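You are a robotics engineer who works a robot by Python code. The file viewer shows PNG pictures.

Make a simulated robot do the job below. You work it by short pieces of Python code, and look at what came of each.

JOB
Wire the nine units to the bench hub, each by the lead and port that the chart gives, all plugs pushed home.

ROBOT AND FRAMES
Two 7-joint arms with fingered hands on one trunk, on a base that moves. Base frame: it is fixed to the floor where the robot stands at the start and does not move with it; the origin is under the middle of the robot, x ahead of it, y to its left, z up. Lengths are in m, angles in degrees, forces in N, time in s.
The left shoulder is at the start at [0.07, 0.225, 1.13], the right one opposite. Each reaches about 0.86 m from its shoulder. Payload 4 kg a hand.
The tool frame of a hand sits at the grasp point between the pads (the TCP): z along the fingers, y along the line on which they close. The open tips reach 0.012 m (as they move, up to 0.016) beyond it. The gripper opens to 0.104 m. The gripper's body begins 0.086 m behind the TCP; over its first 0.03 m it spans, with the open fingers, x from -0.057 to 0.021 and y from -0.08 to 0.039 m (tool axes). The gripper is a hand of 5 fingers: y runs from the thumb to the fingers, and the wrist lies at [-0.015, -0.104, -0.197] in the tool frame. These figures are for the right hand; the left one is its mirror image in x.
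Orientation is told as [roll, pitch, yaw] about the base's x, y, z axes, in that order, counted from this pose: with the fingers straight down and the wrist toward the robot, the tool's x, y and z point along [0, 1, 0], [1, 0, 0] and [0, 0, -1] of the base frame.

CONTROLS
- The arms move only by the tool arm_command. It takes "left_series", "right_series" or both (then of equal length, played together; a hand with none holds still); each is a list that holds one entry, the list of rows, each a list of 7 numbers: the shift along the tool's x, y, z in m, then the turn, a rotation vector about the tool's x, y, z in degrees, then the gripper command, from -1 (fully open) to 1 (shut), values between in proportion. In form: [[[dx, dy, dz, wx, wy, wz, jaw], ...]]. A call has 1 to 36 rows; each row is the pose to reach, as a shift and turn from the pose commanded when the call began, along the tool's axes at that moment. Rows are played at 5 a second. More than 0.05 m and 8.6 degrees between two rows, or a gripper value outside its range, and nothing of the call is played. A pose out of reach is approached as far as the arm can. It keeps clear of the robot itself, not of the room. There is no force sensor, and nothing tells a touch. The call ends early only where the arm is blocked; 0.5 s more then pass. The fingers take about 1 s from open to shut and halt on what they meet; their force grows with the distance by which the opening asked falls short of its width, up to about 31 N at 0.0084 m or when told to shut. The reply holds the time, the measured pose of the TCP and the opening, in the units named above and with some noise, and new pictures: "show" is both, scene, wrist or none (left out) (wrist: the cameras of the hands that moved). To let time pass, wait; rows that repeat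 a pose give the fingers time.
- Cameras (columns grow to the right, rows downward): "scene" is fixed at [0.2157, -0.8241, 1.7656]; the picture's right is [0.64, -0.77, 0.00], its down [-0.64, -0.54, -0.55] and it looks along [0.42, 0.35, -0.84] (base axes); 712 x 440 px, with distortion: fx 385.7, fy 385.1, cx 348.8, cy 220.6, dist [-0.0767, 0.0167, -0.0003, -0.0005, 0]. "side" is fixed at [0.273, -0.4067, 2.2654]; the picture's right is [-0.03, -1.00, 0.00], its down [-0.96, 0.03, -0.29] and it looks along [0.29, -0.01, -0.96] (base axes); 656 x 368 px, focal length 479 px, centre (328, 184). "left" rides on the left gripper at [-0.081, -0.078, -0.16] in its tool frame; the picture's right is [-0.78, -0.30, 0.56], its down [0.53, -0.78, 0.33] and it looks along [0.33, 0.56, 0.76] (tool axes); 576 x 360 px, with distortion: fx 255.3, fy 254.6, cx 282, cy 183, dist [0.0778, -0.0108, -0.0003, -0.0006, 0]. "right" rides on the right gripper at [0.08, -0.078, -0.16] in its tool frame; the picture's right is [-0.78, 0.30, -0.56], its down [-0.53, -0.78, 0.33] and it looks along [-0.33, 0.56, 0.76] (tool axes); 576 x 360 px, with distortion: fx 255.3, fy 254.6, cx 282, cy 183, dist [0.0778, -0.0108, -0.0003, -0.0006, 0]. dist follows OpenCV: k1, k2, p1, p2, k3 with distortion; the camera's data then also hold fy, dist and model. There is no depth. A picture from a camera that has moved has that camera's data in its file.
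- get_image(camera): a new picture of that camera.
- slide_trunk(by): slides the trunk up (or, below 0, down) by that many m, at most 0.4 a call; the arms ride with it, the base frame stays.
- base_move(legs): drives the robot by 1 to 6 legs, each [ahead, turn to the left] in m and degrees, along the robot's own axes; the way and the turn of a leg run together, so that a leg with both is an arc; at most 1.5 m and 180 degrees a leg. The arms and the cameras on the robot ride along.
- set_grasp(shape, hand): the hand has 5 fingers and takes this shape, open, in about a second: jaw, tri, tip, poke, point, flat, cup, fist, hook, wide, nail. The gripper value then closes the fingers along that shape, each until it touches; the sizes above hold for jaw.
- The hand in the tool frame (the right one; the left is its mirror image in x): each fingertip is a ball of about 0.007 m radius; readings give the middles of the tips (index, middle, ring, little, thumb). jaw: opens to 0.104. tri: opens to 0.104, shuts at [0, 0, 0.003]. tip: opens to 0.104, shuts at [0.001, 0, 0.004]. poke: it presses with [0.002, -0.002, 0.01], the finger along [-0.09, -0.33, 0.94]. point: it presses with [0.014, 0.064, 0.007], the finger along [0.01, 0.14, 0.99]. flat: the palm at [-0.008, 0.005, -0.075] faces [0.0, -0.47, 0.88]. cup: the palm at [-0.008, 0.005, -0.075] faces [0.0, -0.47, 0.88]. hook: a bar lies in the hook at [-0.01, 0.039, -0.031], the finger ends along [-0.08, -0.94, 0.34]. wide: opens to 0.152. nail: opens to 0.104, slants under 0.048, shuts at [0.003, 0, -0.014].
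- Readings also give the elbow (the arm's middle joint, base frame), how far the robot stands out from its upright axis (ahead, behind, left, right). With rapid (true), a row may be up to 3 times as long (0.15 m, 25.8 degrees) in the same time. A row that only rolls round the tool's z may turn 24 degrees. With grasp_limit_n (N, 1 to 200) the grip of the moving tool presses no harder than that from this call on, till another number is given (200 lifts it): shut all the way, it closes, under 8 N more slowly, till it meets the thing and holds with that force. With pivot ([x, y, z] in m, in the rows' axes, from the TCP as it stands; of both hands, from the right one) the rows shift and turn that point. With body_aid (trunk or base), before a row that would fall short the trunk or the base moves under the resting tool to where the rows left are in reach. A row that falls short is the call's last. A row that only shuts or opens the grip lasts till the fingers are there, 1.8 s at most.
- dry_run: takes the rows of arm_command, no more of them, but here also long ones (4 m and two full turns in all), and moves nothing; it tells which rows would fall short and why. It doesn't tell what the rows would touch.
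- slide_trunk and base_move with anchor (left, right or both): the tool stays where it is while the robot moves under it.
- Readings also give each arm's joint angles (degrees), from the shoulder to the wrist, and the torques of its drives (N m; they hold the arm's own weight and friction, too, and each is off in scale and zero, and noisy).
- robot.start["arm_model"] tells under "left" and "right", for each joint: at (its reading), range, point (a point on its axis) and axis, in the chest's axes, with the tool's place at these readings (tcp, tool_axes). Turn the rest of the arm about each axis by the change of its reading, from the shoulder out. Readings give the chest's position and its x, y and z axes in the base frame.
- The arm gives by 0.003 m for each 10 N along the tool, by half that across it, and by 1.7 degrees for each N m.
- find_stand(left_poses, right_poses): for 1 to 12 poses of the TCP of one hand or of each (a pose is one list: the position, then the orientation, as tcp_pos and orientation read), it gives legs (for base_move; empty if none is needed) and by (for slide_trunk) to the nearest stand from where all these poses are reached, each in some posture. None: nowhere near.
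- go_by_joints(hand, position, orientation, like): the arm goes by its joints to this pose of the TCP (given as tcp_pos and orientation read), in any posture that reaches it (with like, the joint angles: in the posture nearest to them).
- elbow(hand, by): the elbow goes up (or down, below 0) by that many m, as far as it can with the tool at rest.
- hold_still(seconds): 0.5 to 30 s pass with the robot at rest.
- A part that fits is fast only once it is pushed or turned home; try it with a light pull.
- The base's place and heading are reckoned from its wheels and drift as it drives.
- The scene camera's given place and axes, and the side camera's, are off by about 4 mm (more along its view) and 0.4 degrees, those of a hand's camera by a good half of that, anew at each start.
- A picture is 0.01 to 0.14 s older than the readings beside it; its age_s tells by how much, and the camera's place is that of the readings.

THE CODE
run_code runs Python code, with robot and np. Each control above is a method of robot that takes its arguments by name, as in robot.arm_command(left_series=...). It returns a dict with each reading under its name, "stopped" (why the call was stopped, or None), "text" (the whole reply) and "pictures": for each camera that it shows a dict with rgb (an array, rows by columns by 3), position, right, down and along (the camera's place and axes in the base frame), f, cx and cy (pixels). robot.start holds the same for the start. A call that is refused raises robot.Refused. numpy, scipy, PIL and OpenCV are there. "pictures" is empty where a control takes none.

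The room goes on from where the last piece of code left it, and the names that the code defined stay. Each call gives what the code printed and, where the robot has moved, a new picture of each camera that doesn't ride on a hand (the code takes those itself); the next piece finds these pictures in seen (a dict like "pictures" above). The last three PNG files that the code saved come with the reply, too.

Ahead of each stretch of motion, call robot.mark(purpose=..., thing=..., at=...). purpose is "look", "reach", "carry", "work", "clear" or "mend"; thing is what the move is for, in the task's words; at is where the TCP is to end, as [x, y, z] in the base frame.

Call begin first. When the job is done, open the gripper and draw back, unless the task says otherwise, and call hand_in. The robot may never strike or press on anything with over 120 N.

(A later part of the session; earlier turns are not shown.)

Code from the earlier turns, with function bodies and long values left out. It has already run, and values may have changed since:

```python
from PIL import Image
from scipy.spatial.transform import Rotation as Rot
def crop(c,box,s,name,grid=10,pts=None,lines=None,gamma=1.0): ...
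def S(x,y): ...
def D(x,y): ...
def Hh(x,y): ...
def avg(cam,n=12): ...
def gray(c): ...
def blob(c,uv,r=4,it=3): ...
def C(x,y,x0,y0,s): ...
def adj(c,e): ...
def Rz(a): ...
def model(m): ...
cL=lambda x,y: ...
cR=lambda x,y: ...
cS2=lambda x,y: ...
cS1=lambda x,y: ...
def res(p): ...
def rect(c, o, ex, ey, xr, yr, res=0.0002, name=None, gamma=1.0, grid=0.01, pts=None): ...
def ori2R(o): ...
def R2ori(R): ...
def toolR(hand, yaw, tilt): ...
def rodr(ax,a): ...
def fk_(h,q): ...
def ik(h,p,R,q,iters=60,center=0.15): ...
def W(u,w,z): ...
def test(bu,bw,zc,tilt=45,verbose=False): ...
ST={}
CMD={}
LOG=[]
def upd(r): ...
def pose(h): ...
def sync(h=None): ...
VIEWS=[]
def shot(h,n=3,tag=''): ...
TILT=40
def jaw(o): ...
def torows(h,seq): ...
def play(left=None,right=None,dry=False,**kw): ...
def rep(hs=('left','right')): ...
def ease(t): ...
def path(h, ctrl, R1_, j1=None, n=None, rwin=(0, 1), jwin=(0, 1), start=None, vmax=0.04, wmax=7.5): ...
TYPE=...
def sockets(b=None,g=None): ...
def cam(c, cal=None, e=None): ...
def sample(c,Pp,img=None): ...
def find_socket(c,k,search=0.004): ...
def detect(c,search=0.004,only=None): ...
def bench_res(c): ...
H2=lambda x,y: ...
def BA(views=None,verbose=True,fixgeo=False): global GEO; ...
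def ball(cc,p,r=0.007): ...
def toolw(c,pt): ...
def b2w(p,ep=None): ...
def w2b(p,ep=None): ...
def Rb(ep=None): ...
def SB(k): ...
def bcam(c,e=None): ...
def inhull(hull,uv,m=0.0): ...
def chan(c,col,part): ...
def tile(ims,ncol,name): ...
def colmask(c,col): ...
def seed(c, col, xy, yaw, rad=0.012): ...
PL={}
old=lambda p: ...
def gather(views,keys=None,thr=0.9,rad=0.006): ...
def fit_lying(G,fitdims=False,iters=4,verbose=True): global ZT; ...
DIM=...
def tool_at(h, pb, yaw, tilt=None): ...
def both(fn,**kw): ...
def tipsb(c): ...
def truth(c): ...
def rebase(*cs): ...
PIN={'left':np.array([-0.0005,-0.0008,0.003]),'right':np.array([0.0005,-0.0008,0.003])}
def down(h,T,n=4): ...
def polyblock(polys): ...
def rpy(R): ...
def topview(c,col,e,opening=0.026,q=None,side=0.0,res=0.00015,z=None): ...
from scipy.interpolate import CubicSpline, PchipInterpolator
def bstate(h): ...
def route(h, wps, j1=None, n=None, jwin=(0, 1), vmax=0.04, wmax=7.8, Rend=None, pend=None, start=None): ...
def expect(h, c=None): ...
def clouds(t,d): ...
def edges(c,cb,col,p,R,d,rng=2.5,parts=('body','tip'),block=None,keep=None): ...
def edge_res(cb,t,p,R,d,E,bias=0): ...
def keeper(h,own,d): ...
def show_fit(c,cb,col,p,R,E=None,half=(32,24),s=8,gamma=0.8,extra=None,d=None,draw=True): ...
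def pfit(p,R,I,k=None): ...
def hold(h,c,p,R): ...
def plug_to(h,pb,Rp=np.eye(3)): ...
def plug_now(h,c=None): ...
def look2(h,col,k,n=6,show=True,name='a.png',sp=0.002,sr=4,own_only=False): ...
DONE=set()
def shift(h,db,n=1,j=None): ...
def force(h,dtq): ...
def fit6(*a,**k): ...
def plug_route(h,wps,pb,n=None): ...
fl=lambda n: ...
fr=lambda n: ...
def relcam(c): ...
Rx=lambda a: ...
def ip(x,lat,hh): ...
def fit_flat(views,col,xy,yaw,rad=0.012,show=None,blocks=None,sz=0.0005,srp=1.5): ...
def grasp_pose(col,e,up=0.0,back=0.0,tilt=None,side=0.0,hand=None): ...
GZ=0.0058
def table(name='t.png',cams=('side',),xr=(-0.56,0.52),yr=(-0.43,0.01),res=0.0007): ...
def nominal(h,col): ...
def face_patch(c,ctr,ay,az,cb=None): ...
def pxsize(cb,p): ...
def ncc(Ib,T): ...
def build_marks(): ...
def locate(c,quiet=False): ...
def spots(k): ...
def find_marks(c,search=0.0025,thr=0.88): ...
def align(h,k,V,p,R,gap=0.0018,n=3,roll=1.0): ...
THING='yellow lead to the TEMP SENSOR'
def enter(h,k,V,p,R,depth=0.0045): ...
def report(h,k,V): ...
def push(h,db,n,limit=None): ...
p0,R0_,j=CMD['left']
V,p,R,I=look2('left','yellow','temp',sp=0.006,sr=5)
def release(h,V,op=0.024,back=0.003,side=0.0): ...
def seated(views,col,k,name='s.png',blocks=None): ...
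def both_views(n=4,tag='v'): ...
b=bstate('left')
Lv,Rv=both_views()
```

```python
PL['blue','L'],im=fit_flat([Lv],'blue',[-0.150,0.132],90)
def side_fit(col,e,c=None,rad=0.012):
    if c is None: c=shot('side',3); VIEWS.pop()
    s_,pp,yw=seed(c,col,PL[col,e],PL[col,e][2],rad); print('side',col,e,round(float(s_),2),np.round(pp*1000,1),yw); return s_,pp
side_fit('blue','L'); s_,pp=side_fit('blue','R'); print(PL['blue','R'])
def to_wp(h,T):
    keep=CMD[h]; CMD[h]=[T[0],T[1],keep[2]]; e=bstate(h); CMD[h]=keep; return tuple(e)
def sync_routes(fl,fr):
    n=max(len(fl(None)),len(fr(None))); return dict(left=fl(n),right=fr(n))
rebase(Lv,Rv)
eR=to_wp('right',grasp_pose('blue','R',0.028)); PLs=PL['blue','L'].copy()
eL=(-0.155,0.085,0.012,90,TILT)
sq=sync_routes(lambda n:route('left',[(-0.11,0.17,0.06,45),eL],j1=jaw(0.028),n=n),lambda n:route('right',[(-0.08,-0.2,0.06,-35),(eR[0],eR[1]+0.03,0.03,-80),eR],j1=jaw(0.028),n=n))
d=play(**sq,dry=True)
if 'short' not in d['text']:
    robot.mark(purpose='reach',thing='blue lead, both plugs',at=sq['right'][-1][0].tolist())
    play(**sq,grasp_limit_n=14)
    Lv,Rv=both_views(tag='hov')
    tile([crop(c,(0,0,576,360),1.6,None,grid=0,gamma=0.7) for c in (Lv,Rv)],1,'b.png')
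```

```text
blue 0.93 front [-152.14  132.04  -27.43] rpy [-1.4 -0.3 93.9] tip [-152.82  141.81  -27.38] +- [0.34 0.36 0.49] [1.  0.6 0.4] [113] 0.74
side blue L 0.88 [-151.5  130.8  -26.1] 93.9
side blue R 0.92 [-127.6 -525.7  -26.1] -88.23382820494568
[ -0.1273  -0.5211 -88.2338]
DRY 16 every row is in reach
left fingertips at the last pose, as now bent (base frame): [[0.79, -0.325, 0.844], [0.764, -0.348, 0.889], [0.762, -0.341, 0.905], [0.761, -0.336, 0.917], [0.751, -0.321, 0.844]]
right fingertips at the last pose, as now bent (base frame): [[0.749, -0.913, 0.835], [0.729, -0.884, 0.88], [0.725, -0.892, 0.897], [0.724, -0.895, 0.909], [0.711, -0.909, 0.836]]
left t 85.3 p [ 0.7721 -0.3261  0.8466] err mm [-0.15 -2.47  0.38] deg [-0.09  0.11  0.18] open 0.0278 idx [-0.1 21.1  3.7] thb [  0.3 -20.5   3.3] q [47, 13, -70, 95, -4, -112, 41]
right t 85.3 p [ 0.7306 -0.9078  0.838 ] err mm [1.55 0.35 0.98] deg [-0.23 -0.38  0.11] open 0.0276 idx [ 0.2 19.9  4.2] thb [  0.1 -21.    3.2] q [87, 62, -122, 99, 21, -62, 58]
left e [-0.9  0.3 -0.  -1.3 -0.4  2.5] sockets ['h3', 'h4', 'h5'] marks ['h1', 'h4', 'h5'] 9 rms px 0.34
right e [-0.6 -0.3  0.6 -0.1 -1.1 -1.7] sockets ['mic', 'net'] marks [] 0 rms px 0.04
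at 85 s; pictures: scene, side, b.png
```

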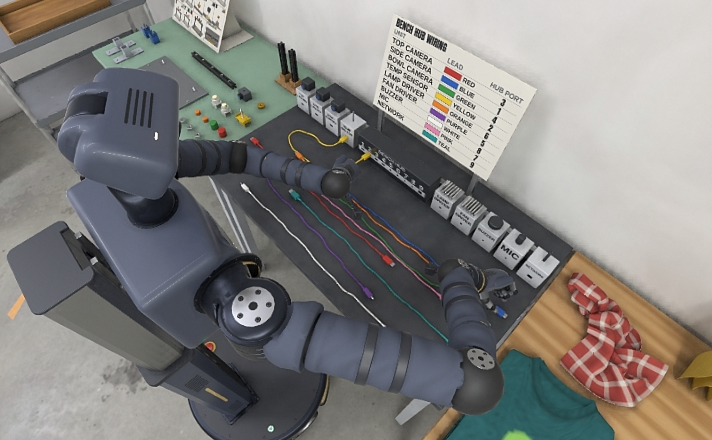

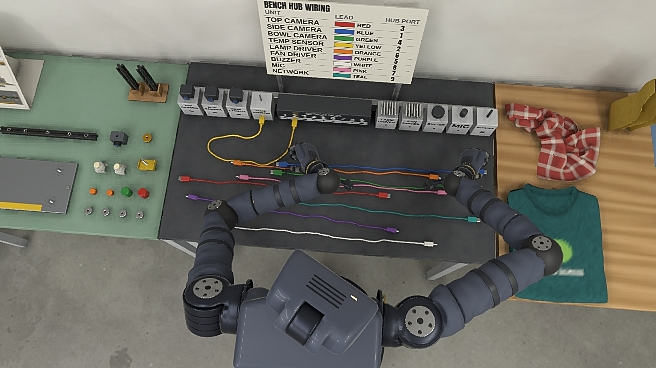

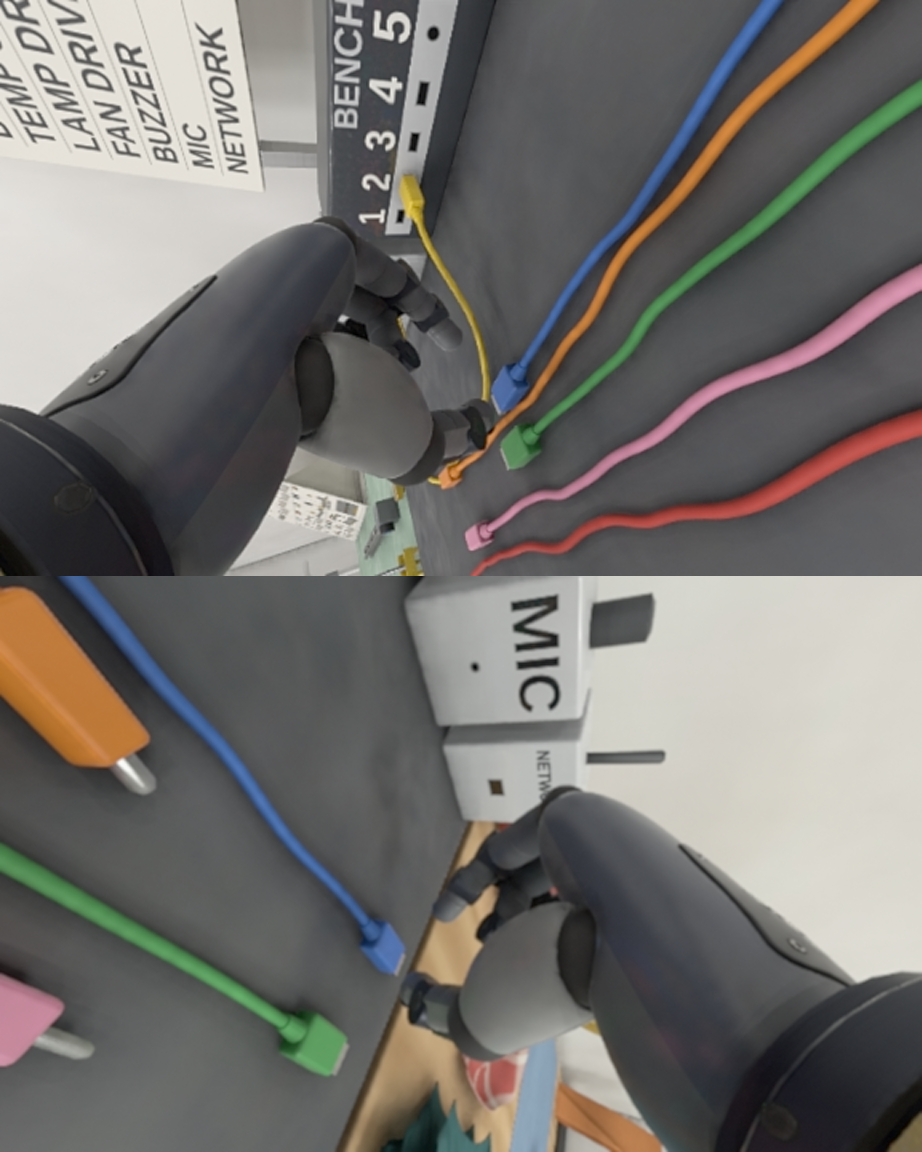

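```python
def pick_rows(h,col,e,extra=2):
    T=grasp_pose(col,e,hand=h); sq=path(h,[T[0]+[0,0,0.014],T[0]],T[1],n=4,rwin=(0,0.6)); return sq+[(T[0],T[1],1.0)]*extra
Ef=BA(verbose=False); build_marks()
for c in(Lv,Rv): locate(c)
PL['blue','R'],im=fit_flat([Rv],'blue',PL['blue','R'],-88,rad=0.006,sz=0.0002); rebase(Lv,Rv)
sq=pick_rows('right','blue','R')
robot.mark(purpose='reach',thing='blue lead, right plug',at=sq[-1][0].tolist())
play(right=sq,grasp_limit_n=14)
Rg=shot('right',3,'grip'); im.append(crop(Rg,(240,200,300,270),5,None,gamma=0.6))
if ST['right_opening']>0.011:
    b=bstate('right'); sq=route('right',[(b[0]+0.003,b[1]-0.008,b[2]+0.015,b[3]),(b[0]+0.03,b[1]-0.042,b[2]+0.035,-80)],vmax=0.02)
    robot.mark(purpose='carry',thing='blue lead',at=sq[-1][0].tolist())
    play(right=sq)
    Lv,Rv=both_views(tag='hov')
    PL['blue','L'],i2=fit_flat([Lv],'blue',[-0.150,0.09],90,rad=0.02,sz=0.0002)
    tile(im+i2+[crop(Rv,(240,200,300,270),5,None,gamma=0.6)],4,'b.png'); Image.fromarray(topview(Lv,'blue','L')).save('a.png')
```

```text
{'top': 0, 'side': 10, 'bowl': 17, 'temp': 16, 'h1': 3, 'h2': 0, 'h3': 3, 'h4': 3, 'h5': 3, 'h6': 3, 'h7': 0, 'h8': 0, 'h9': 0, 'lamp': 18, 'fan': 16, 'buzz': 18, 'mic': 0, 'net': 0}
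left e [-0.7  0.2  0.1 -1.1 -0.8  2.2] sockets ['h3', 'h4', 'h5'] marks ['h1', 'h4', 'h5'] 9 rms px 0.28
right e [-0.3 -0.2  0.5 -0.1 -1.1 -1.1] sockets ['mic', 'net'] marks [] 0 rms px 0.02
blue 0.97 front [-127.84 -525.65  -26.61] rpy [  0.1   1.1 -87.5] tip [-127.41 -535.44  -26.8 ] +- [0.28 0.43 0.26] [0.8 0.5 0.4] [106] 0.4
right t 87.3 p [ 0.7296 -0.9118  0.8115] err mm [1.32 0.84 2.41] deg [-0.09  0.11  0.04] open 0.0132 idx [ 0.2 13.8  4.7] thb [ -0.3 -15.3   2.5] q [85, 60, -124, 95, 19, -59, 61]
right t 88.7 p [ 0.7549 -0.9584  0.8434] err mm [ 2.03 -0.59 -0.69] deg [0.17 0.61 0.04] open 0.0125 idx [ 1.6 12.   4.6] thb [  1.  -13.5   3.8] q [90, 65, -123, 90, 23, -45, 47]
left e [-0.7  0.2  0.1 -1.1 -0.9  2. ] sockets ['h3', 'h4', 'h5'] marks ['h1', 'h4', 'h5'] 9 rms px 0.28
right e [-0.7 -0.3  0.  -0.7  0.2 -0.2] sockets ['mic', 'net'] marks [] 0 rms px 0.03
blue 0.93 front [-151.1    82.36  -26.24] rpy [-0.3  0.7 92. ] tip [-151.44   92.15  -26.36] +- [0.28 0.35 0.26] [0.8 0.5 0.4] [109] 0.6
at 89 s; pictures: scene, side, b.png, a.png
```

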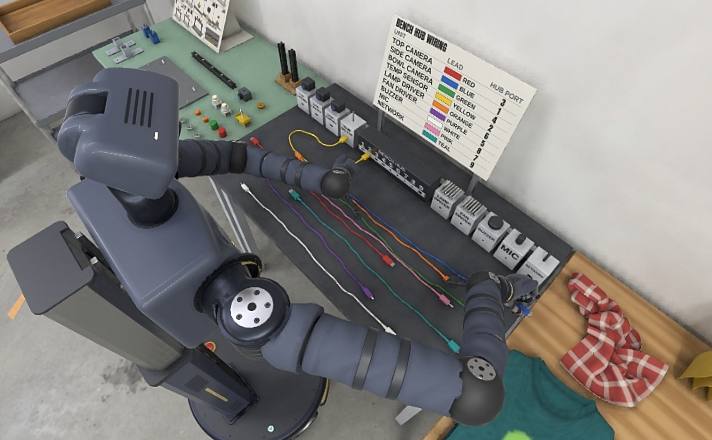

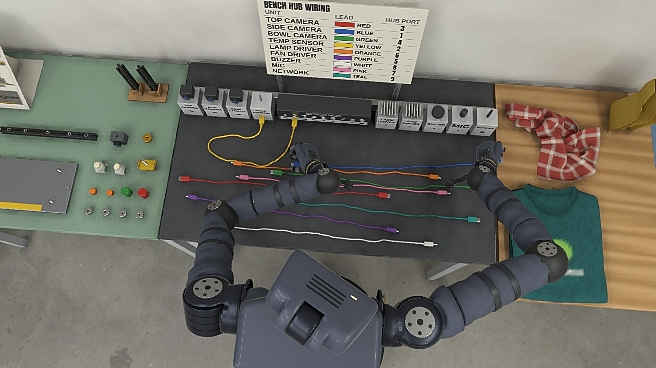

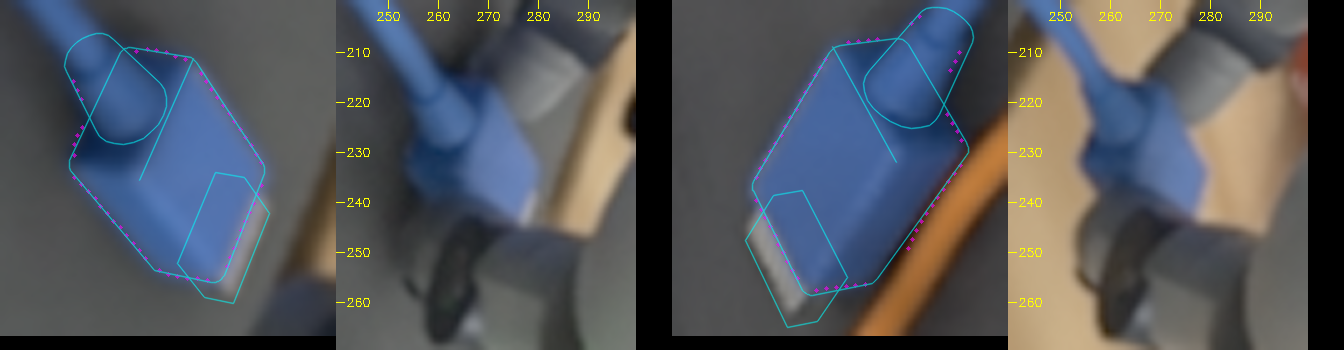

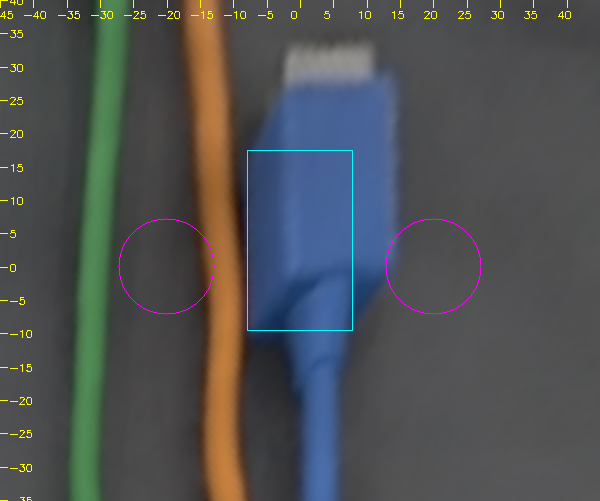

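```python
def nudge_rows(h,col,e,sgn,start=0.002,total=0.021,hi=0.0133):
    # sgn +1: the hand shifts to the plug's left, -1: to its right
    wp=lambda s_,hh:to_wp(h,grasp_pose(col,e,hh-GZ,side=sgn*s_,hand=h))
    return route(h,[wp(start,0.024),wp(start+0.001,hi+0.0005),wp(total-0.0095,hi),wp(total-0.003,0.0108),wp(total,GZ)],vmax=0.008)
rebase(Lv)
sq=nudge_rows('left','blue','L',-1); print(len(sq))
d=play(left=sq,dry=True)
robot.mark(purpose='reach',thing='blue lead, left plug',at=sq[-1][0].tolist())
play(left=sq)
Lg=shot('left',4,'open'); detect(Lg); [Lg['obs'].pop(k,None) for k in DONE]; locate(Lg)
tile([crop(Lg,(240,180,350,290),6,None,gamma=0.6)],1,'b.png')
```

```text
10
DRY 10 every row is in reach
left fingertips at the last pose, as now bent (base frame): [[0.816, -0.345, 0.806], [0.789, -0.368, 0.851], [0.787, -0.361, 0.867], [0.785, -0.356, 0.879], [0.774, -0.342, 0.807]]
left t 91.3 p [ 0.7949 -0.3471  0.8106] err mm [-0.56 -1.17  1.51] deg [ 0.12  0.19 -0.26] open 0.0282 idx [-0.1 21.1  3.7] thb [  1.1 -21.5   3.2] q [47, 8, -71, 81, -5, -105, 44]
left e [-0.8  0.7 -0.7 -1.3  1.   0.6] sockets ['h3', 'h4', 'h5'] marks ['h4', 'h5'] 6 rms px 0.24
at 91 s; pictures: scene, side, b.png
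```

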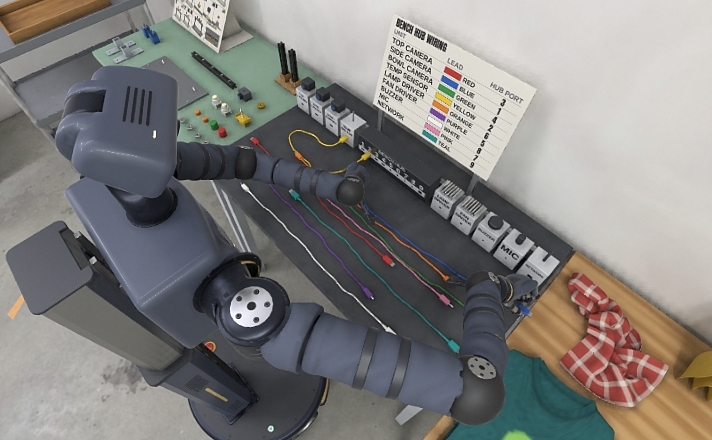

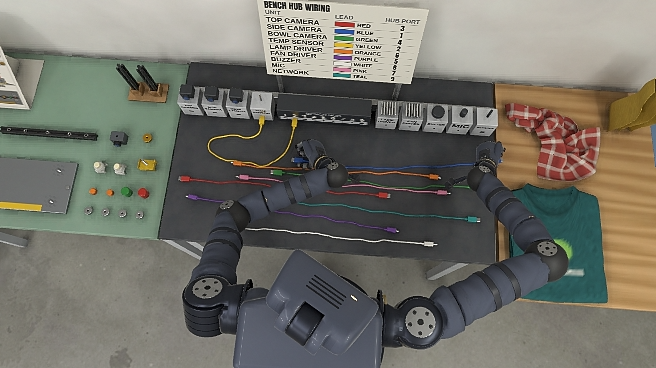

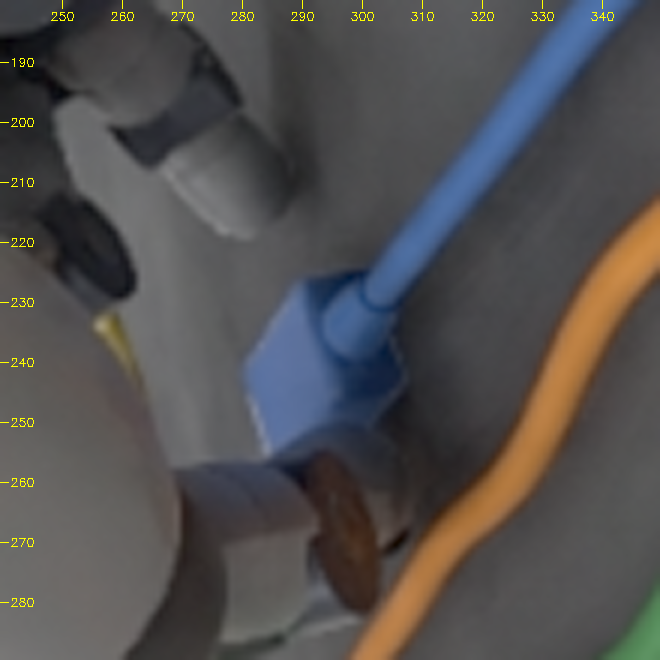

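```python
def route2(WP,ends={},j1={},jwin=(0,1),vmax=0.042,wmax=7.8,nmin=2):
    # both hands through their waypoints in step
    hs=list(WP); Wp={}; r0={}; r1={}
    for h in hs:
        s0=bstate(h); w=[list(a)+[TILT]*(5-len(a)) for a in WP[h]]
        if h in ends: w.append(list(to_wp(h,ends[h])))
        Wp[h]=np.array([s0]+w); r0[h]=Rot.from_matrix(CMD[h][1]@tool_at(h,s0[:3],s0[3],s0[4])[1].T).as_rotvec(); e=Wp[h][-1]
        r1[h]=Rot.from_matrix(ends[h][1]@tool_at(h,e[:3],e[3],e[4])[1].T).as_rotvec() if h in ends else np.zeros(3)
    L=np.max([np.maximum(np.linalg.norm(np.diff(Wp[h],axis=0)[:,:3],axis=1)/vmax,np.hypot(*np.diff(Wp[h],axis=0)[:,3:].T)/wmax) for h in hs],0); L=np.maximum(L,1.0)
    s=np.r_[0,np.cumsum(L)]/L.sum(); F={h:PchipInterpolator(s,Wp[h]) for h in hs}; a=min(0.25,3.0/L.sum())
    def prof(t):
        v=1/(1-a); return v*t*t/(2*a) if t<a else (1-v*(1-t)**2/(2*a) if t>1-a else v*(t-a/2))
    def at(h,t):
        u=prof(t); w=F[h](u); p,R=tool_at(h,w[:3],w[3],w[4]); R2=Rot.from_rotvec(r0[h]*(1-u)+r1[h]*u).as_matrix()@R; j0=CMD[h][2]
        return p+(R-R2)@PIN[h],R2,j0+(j1.get(h,j0)-j0)*np.clip((t-jwin[0])/(jwin[1]-jwin[0]),0,1)
    for m in range(max(nmin,int(L.sum())),120):
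        out={h:[at(h,(i+1)/m) for i in range(m)] for h in hs}
        if all(np.linalg.norm(x[0]-y[0])<=min(0.049,vmax*1.25) and np.degrees(Rot.from_matrix(x[1].T@y[1]).magnitude())<=8.5 for h in hs for x,y in zip([CMD[h]]+out[h][:-1],out[h])): return out
def run(sq,**kw):
    n=len(next(iter(sq.values())))
    d=play(**{h:(v if n<=36 else v[1::2][:35]+[v[-1]]) for h,v in sq.items()},dry=True)
    if 'short' in d['text']: return False
    parts=[(0,n)] if n<=36 else [(0,n//2),(n//2,n)]
    for a,b in parts:
        r=play(**{h:v[a:b] for h,v in sq.items()},**kw)
        if r['stopped']: return False
    return True
def standoff(h,k,gap=0.006): return plug_to(h,SB(k)-[DIM[TYPE[k]][4]+gap,0,0])
play(left=[(CMD['left'][0],CMD['left'][1],1.0)]*2,grasp_limit_n=14)
Lg=shot('left',3,'grip'); tile([crop(Lg,(262,200,322,270),5,None,gamma=0.6)],1,'b.png')
nominal('left','blue'); nominal('right','blue')
if ST['left_opening']>0.011:
    b=bstate('left'); c=bstate('right')
    WP={'left':[(b[0],b[1]+0.002,0.005,90),(-0.105,0.14,0.075,86),(-0.085,0.49,0.08,72),(-0.05,0.47,0.07,20),(-0.038,0.41,0.04,-18),(-0.04,0.365,0.015,-10)],
        'right':[(c[0],c[1]+0.012,0.025,-80),(-0.09,-0.445,0.07,-78),(-0.08,-0.095,0.08,-60),(-0.05,-0.04,0.08,-8),(-0.04,0.05,0.06,28),(-0.043,0.115,0.025,15)]}
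    sq=route2(WP,ends={'left':standoff('left','side'),'right':standoff('right','h1',0.014)}); print(len(sq['left']))
    robot.mark(purpose='carry',thing='blue lead to hub port 1 and the SIDE CAMERA',at=sq['right'][-1][0].tolist())
    if run(sq):
        V,p,R,I=look2('right','blue','h1',sp=0.003,sr=6); report('right','h1',V)
        table(xr=(-0.2,0.55),yr=(-0.26,0.01));
```

```text
left t 92.2 p [ 0.796  -0.3457  0.811 ] err mm [0.54 0.23 1.91] deg [ 0.17 -0.32 -0.26] open 0.0055 idx [ 0.  13.5  6.2] thb [ -0.1 -15.6   4. ] q [47, 8, -72, 81, -5, -105, 45]
at 92 s; pictures: scene, side, b.png
```

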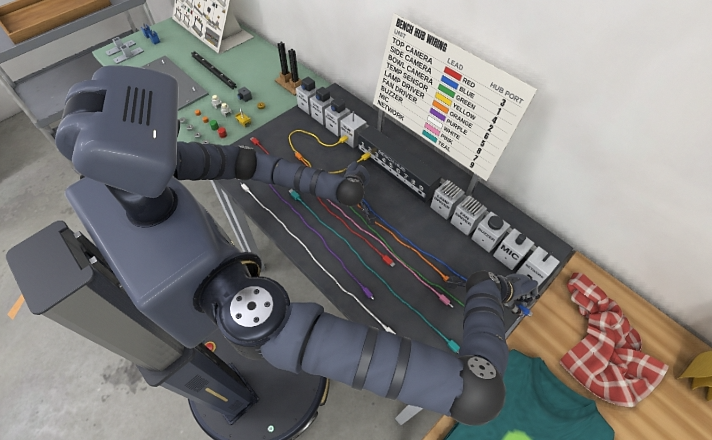

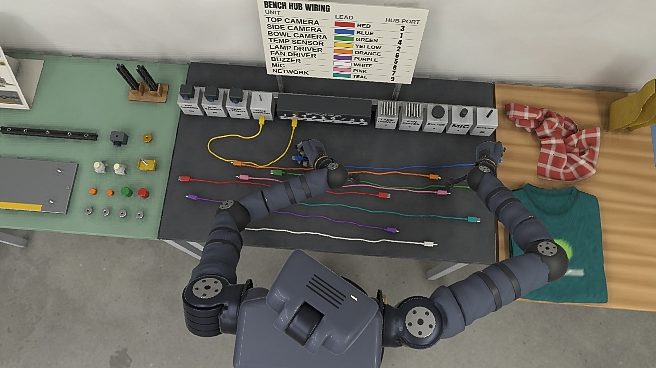

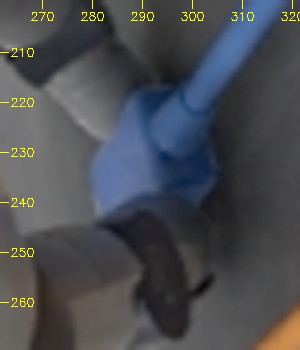

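```python
b=bstate('left'); c=bstate('right')
WP={'left':[(b[0],b[1]+0.002,0.005,90),(-0.105,0.14,0.075,86),(-0.085,0.49,0.08,72),(-0.05,0.47,0.07,20),(-0.038,0.41,0.04,-18),(-0.04,0.365,0.015,-10)],
    'right':[(c[0],c[1]+0.012,0.025,-80),(-0.09,-0.445,0.07,-78),(-0.08,-0.095,0.08,-60),(-0.05,-0.04,0.08,-8),(-0.04,0.05,0.06,28),(-0.043,0.115,0.025,15)]}
sq=route2(WP,ends={'left':standoff('left','side'),'right':standoff('right','h1',0.014)}); print(len(sq['left']))
robot.mark(purpose='carry',thing='blue lead to hub port 1 and the SIDE CAMERA',at=sq['right'][-1][0].tolist())
if run(sq):
    V,p,R,I=look2('right','blue','h1',sp=0.003,sr=6); report('right','h1',V)
    table(xr=(-0.2,0.55),yr=(-0.26,0.01));
```

```text
38
DRY 20 every row is in reach
left fingertips at the last pose, as now bent (base frame): [[0.924, -0.079, 0.835], [0.898, -0.06, 0.882], [0.906, -0.058, 0.898], [0.911, -0.056, 0.91], [0.927, -0.054, 0.836]]
right fingertips at the last pose, as now bent (base frame): [[0.891, -0.285, 0.833], [0.857, -0.295, 0.887], [0.865, -0.298, 0.903], [0.871, -0.299, 0.914], [0.888, -0.31, 0.835]]
left t 96.7 p [0.8977 0.0673 0.9155] err mm [ 0.88 -0.18  2.02] deg [ 0.14 -0.33 -0.19] open 0.0078 idx [ 0.  12.1  4.6] thb [ -1.1 -13.5   3. ] q [45, 71, -53, 92, 39, -42, -5]
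right t 96.7 p [ 0.8329 -0.4905  0.9138] err mm [ 0.36  0.42 -0.49] deg [0.17 0.11 0.31] open 0.0126 idx [-0.3 12.7  4.1] thb [  1.7 -13.    2.3] q [91, 17, -113, 97, 32, -70, 49]
left t 100.9 p [ 0.922  -0.0666  0.8375] err mm [-1.33  0.58  0.34] deg [-0.2   0.02 -0.16] open 0.0079 idx [-1.4 12.6  5.3] thb [ -1.1 -13.5   3. ] q [46, 53, -49, 61, 115, -52, -124]
right t 100.9 p [ 0.8867 -0.2964  0.8365] err mm [-1.16 -0.38 -0.69] deg [-0.18  0.22  0.14] open 0.0105 idx [ 1.5 12.   5.4] thb [  0.5 -13.8   1.2] q [88, -6, -128, 62, 43, -12, 18]
right e [-0.2 -0.1  0.5  0.4 -1.1  2.2] sockets ['side', 'bowl', 'h3'] marks ['bowl', 'side'] 14 rms px 0.09
left e [-0.6 -0.4  0.5 -1.  -0.8 -1.9] sockets [] marks ['h1', 'temp'] 13 rms px 0.08
front [-22.11   0.15  -1.43] rpy [-4.2 -1.7 -1.4] tip [-12.31  -0.09  -1.14] +- [0.26 0.48 0.28] [1.4 0.4 0.8] [48, 44] 0.44
   by hand pose [-25.08  -0.59  -0.26] commanded [-23.8   0.    0. ]
at 101 s; pictures: scene, side, a.png, t.png
```

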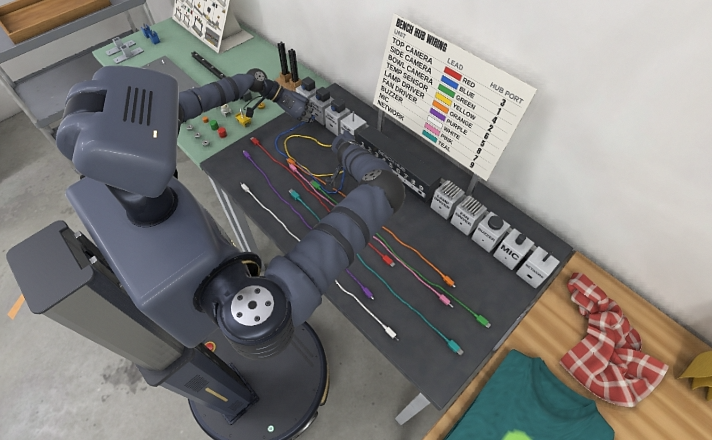

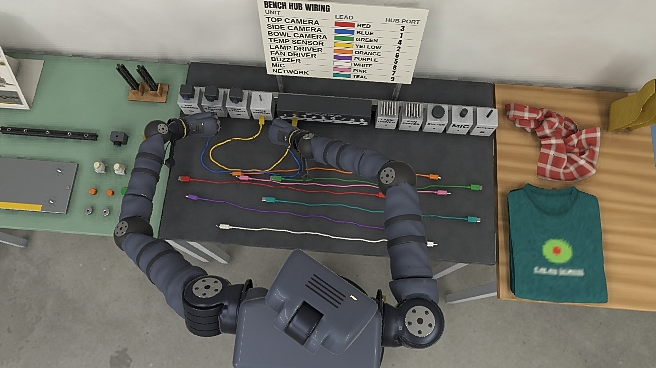

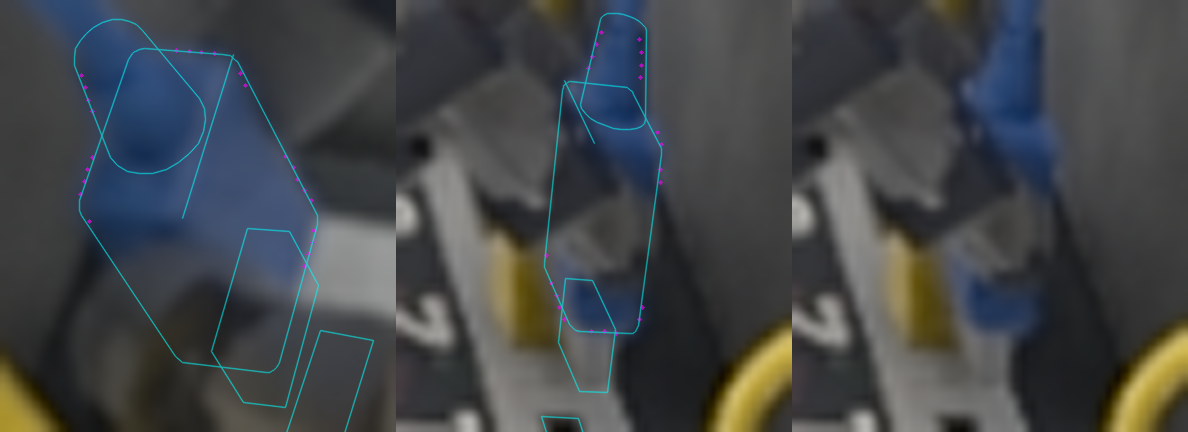

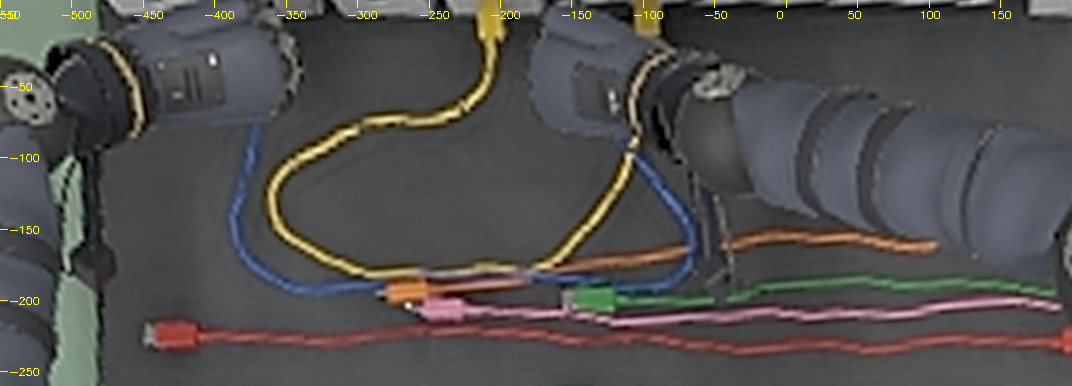

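```python
THING='blue plug into hub port 1'
align('right','h1',V,p,R,n=4)
V,p,R,I=look2('right','blue','h1',sp=0.002,sr=4); report('right','h1',V)
tile([crop(V[0],(215,190,315,300),5,None,gamma=0.6)],1,'b.png')
```

```text
right t 102.1 p [ 0.8973 -0.2987  0.8381] err mm [ 0.32  0.61 -0.88] deg [-0.13  0.14 -0.12] open 0.0103 idx [ 0.5 13.   4.3] thb [  0.5 -13.8   1.2] q [87, -5, -129, 58, 49, -4, 14]
right e [ 1.4  1.4  0.3  0.1 -0.9 -0.1] sockets ['side', 'bowl', 'h3'] marks ['bowl', 'side'] 15 rms px 0.14
left e [-0.7 -0.6  0.5 -0.9 -0.8 -0. ] sockets ['h8', 'h9'] marks ['h1', 'temp'] 12 rms px 0.09
front [-12.28  -0.35  -1.24] rpy [ 0.2  0.3 -0.9] tip [-2.49 -0.51 -1.3 ] +- [0.25 0.5  0.3 ] [1.6 0.4 0.8] [47, 41] 0.4
   by hand pose [-10.12   1.85  -0.6 ] commanded [-11.6  -0.3   0. ]
at 102 s; pictures: scene, side, a.png, b.png
```

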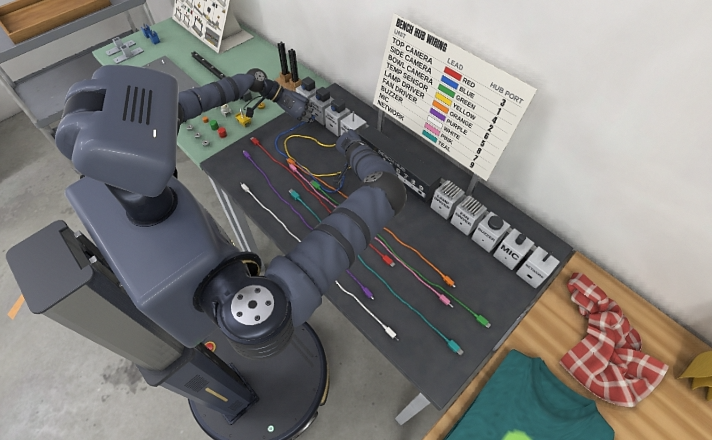

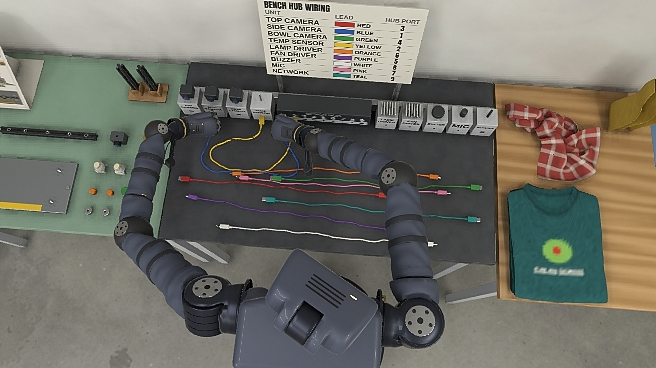

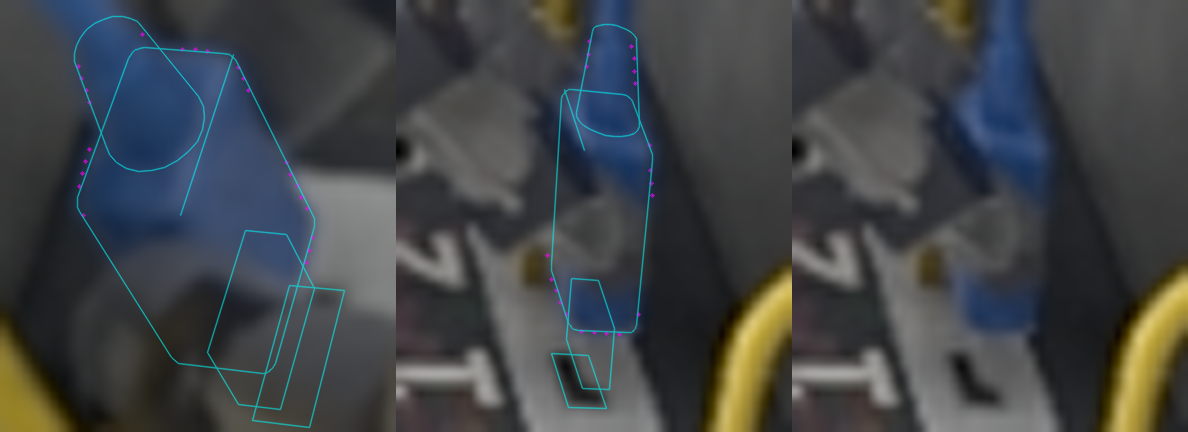

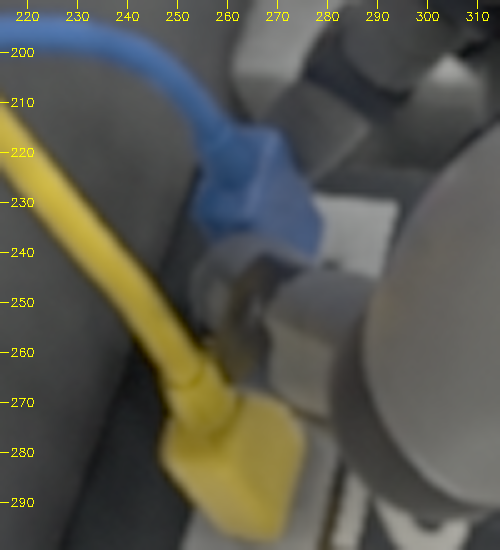

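```python
enter('right','h1',V,p,R)
V,p,R,I=look2('right','blue','h1',sp=0.004,sr=5); report('right','h1',V)
tile([crop(V[0],(215,190,315,300),5,None,gamma=0.6)],1,'b.png')
```

```text
right t 103.4 p [ 0.9025 -0.2986  0.8399] err mm [-3.18 -0.69  0.19] deg [0.1  0.14 0.01] open 0.0117 idx [ 0.4 12.2  3.7] thb [  0.6 -14.1   2.8] q [88, -7, -132, 56, 61, -2, 6]
tilt [-0.0003, 0.0004, 1.0]
right e [ 0.5 -0.6 -0.5 -1.  -0.7 -0.4] sockets ['side', 'bowl', 'h3'] marks ['bowl', 'side'] 18 rms px 0.15
left e [-0.6 -0.7  0.5 -0.7 -0.6 -0.3] sockets ['h6', 'h7', 'h8', 'h9'] marks ['h1', 'temp'] 12 rms px 0.09
front [-7.39 -0.63  0.63] rpy [ 0.5  3.8 -2.9] tip [ 2.38 -1.13 -0.02] +- [0.34 0.68 0.44] [1.9 0.6 1.1] [46, 29] 0.37
   by hand pose [-7.8  -1.7  -0.27] commanded [-5.3  -0.14  0.06]
at 103 s; pictures: scene, side, a.png, b.png
```

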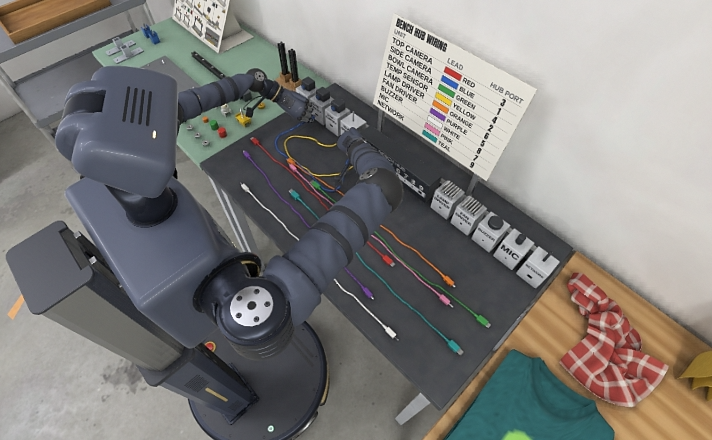

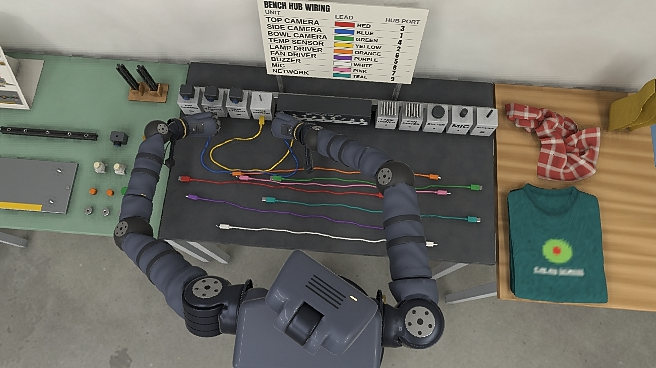

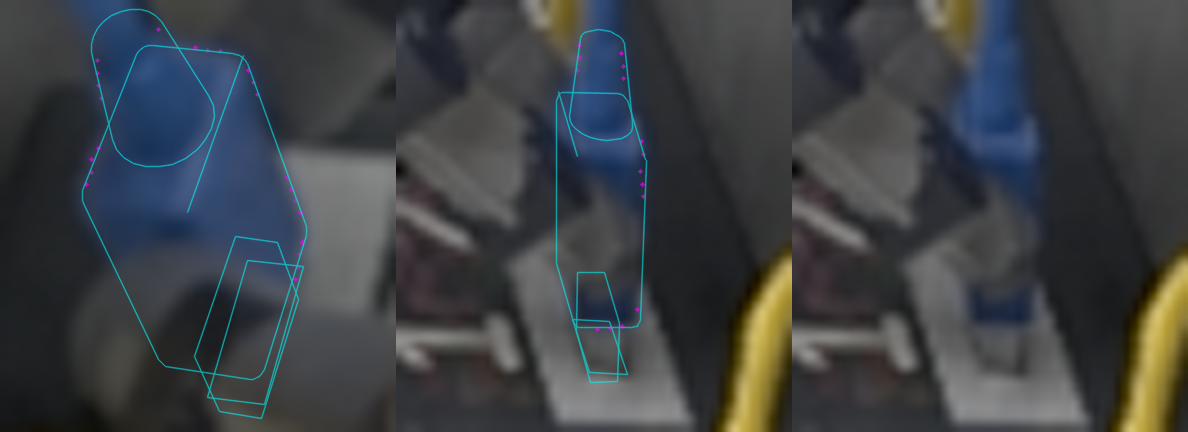

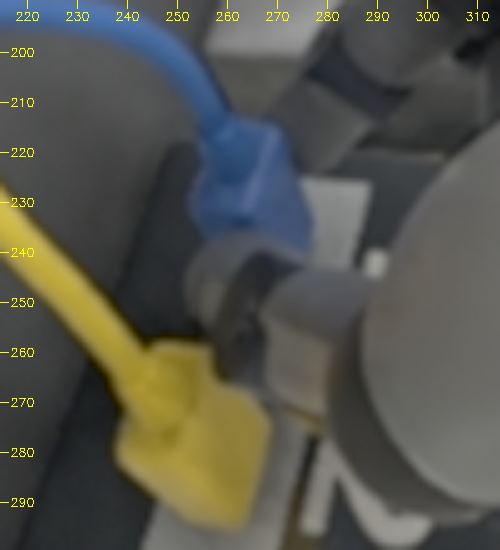

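```python
ims=[]
for c in (VIEWS[-6],VIEWS[-4],VIEWS[-2]):
    pp,RR,II=fit6([c],'yellow',SB('h2')-[0.0007,0,0],np.eye(3),sp=[0.0002,0.001,0.001],sr=[3,4,4],soff=0.3); pfit(pp,RR,II,'h2')
    ims.append(show_fit(c,II['cbs'][0],'yellow',SB('h2')-[0.0007,0,0],np.eye(3),half=(28,32),s=7,gamma=0.6))
tile(ims,3,'b.png')
```

```text
front [-0.6   0.38 -0.05] rpy [-0.1  0.8 -1.3] tip [ 9.2   0.17 -0.18] +- [0.2  0.25 0.27] [0.8 0.4 0.4] [97] 0.51
front [-0.7   0.25  0.09] rpy [-0.6 -0.  -2.5] tip [ 9.09 -0.17  0.1 ] +- [0.2  0.26 0.28] [1.  0.4 0.4] [89] 0.45
front [-0.77 -0.22  0.16] rpy [-1.9 -0.6  0.9] tip [ 9.03 -0.07  0.27] +- [0.2  0.23 0.27] [0.9 0.4 0.3] [106] 0.52
at 103 s; pictures: b.png
```

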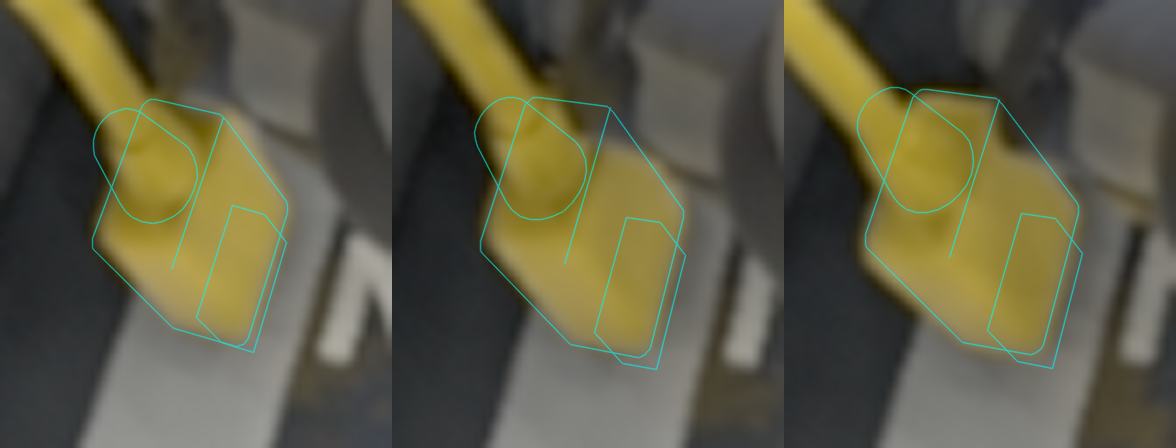

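```python
p0,R0_,j=CMD['right']
play(right=[(p0+Rb()@np.array(d),R0_,j) for d in([0.001,-0.0004,-0.001],[0.005,-0.0012,-0.0016],[0.009,-0.002,-0.002],[0.012,-0.0022,-0.002])],grasp_limit_n=22); print(ST['chest axes'][2])
V,p,R,I=look2('right','blue','h1',sp=0.005,sr=5); report('right','h1',V)
```

```text
right t 104.7 p [ 0.9112 -0.2997  0.8396] err mm [-6.13  1.82  1.89] deg [0.32 0.32 0.52] open 0.0101 idx [ 0.4 12.2  3.7] thb [  1.8 -12.4   2.5] q [90, -11, -141, 53, 65, 4, 10]
[-0.0012, 0.0006, 1.0]
right e [ 1.   0.7 -0.5 -0.6 -0.  -2.9] sockets ['bowl', 'h3'] marks ['bowl', 'side'] 20 rms px 0.13
left e [-0.8 -0.6 -0.7 -0.7  0.2  1.1] sockets ['h5', 'h6', 'h7', 'h8', 'h9'] marks ['h1', 'temp'] 13 rms px 0.07
front [-0.9  -0.04 -0.01] rpy [-0.3  1.  -4. ] tip [ 8.87 -0.72 -0.18] +- [0.52 1.02 0.76] [2.1 1.  1.4] [49, 16] 0.31
   by hand pose [ 1.27 -0.25 -0.67] commanded [ 6.7  -2.34 -1.94]
at 105 s; pictures: scene, side, a.png
```

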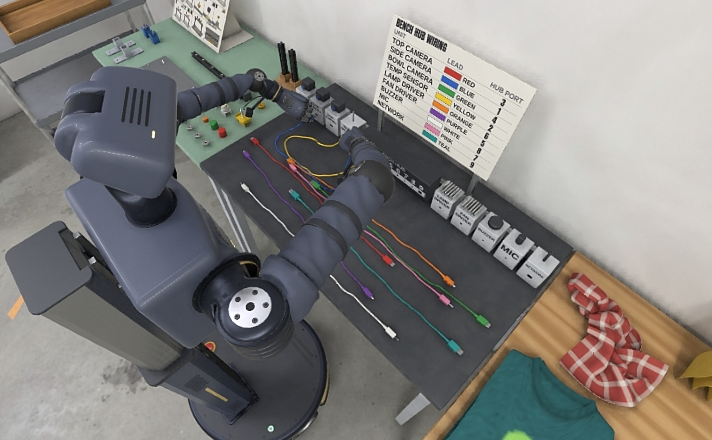

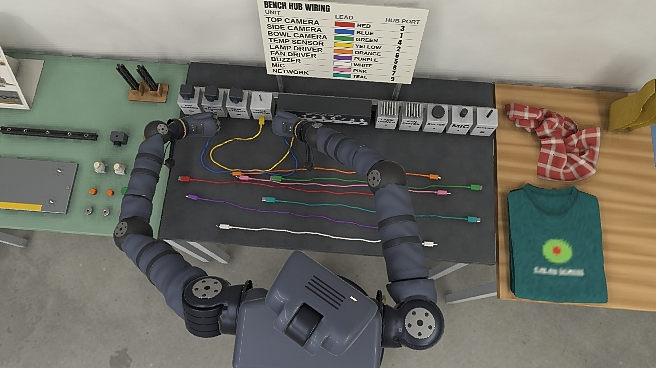

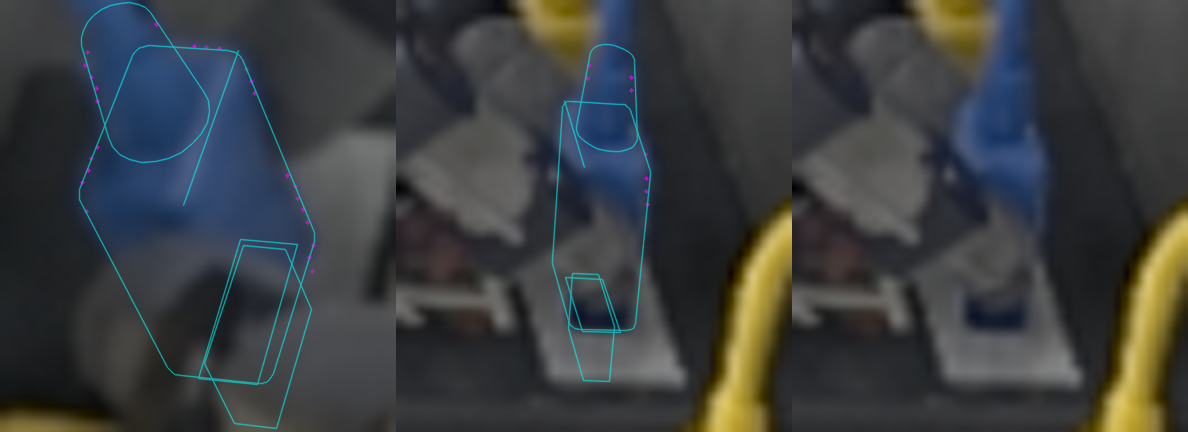

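```python
push('right',[0.004,-0.0004,-0.0004],2)
V,p,R,I=look2('right','blue','h1',sp=0.005,sr=5); report('right','h1',V)
```

```text
right t 105.4 p [ 0.9127 -0.3002  0.8378] err mm [-8.56  2.19  0.49] deg [0.32 0.32 0.42] open 0.0102 idx [ 0.4 12.2  3.7] thb [  3.2 -12.2   1.1] q [90, -12, -143, 52, 65, 6, 12]
tilt [-0.0023, 0.0004, 1.0] [0.9931, -0.1169, 0.0024]
right e [ 0.6  0.8  1.  -0.7 -1.2 -1.5] sockets ['bowl', 'h3'] marks ['bowl', 'side'] 20 rms px 0.13
left e [-0.6 -0.5 -0.3 -0.9  0.2  0. ] sockets ['h5', 'h6', 'h7', 'h8', 'h9'] marks ['h1', 'temp'] 13 rms px 0.07
front [-0.54  0.07 -0.38] rpy [ 1.4  0.5 -3.9] tip [ 9.23 -0.59 -0.47] +- [0.49 0.92 0.68] [2.  0.9 1.3] [53, 17] 0.41
   by hand pose [ 2.4  -0.59 -0.95] commanded [10.7  -2.74 -2.34]
at 105 s; pictures: scene, side, a.png
```

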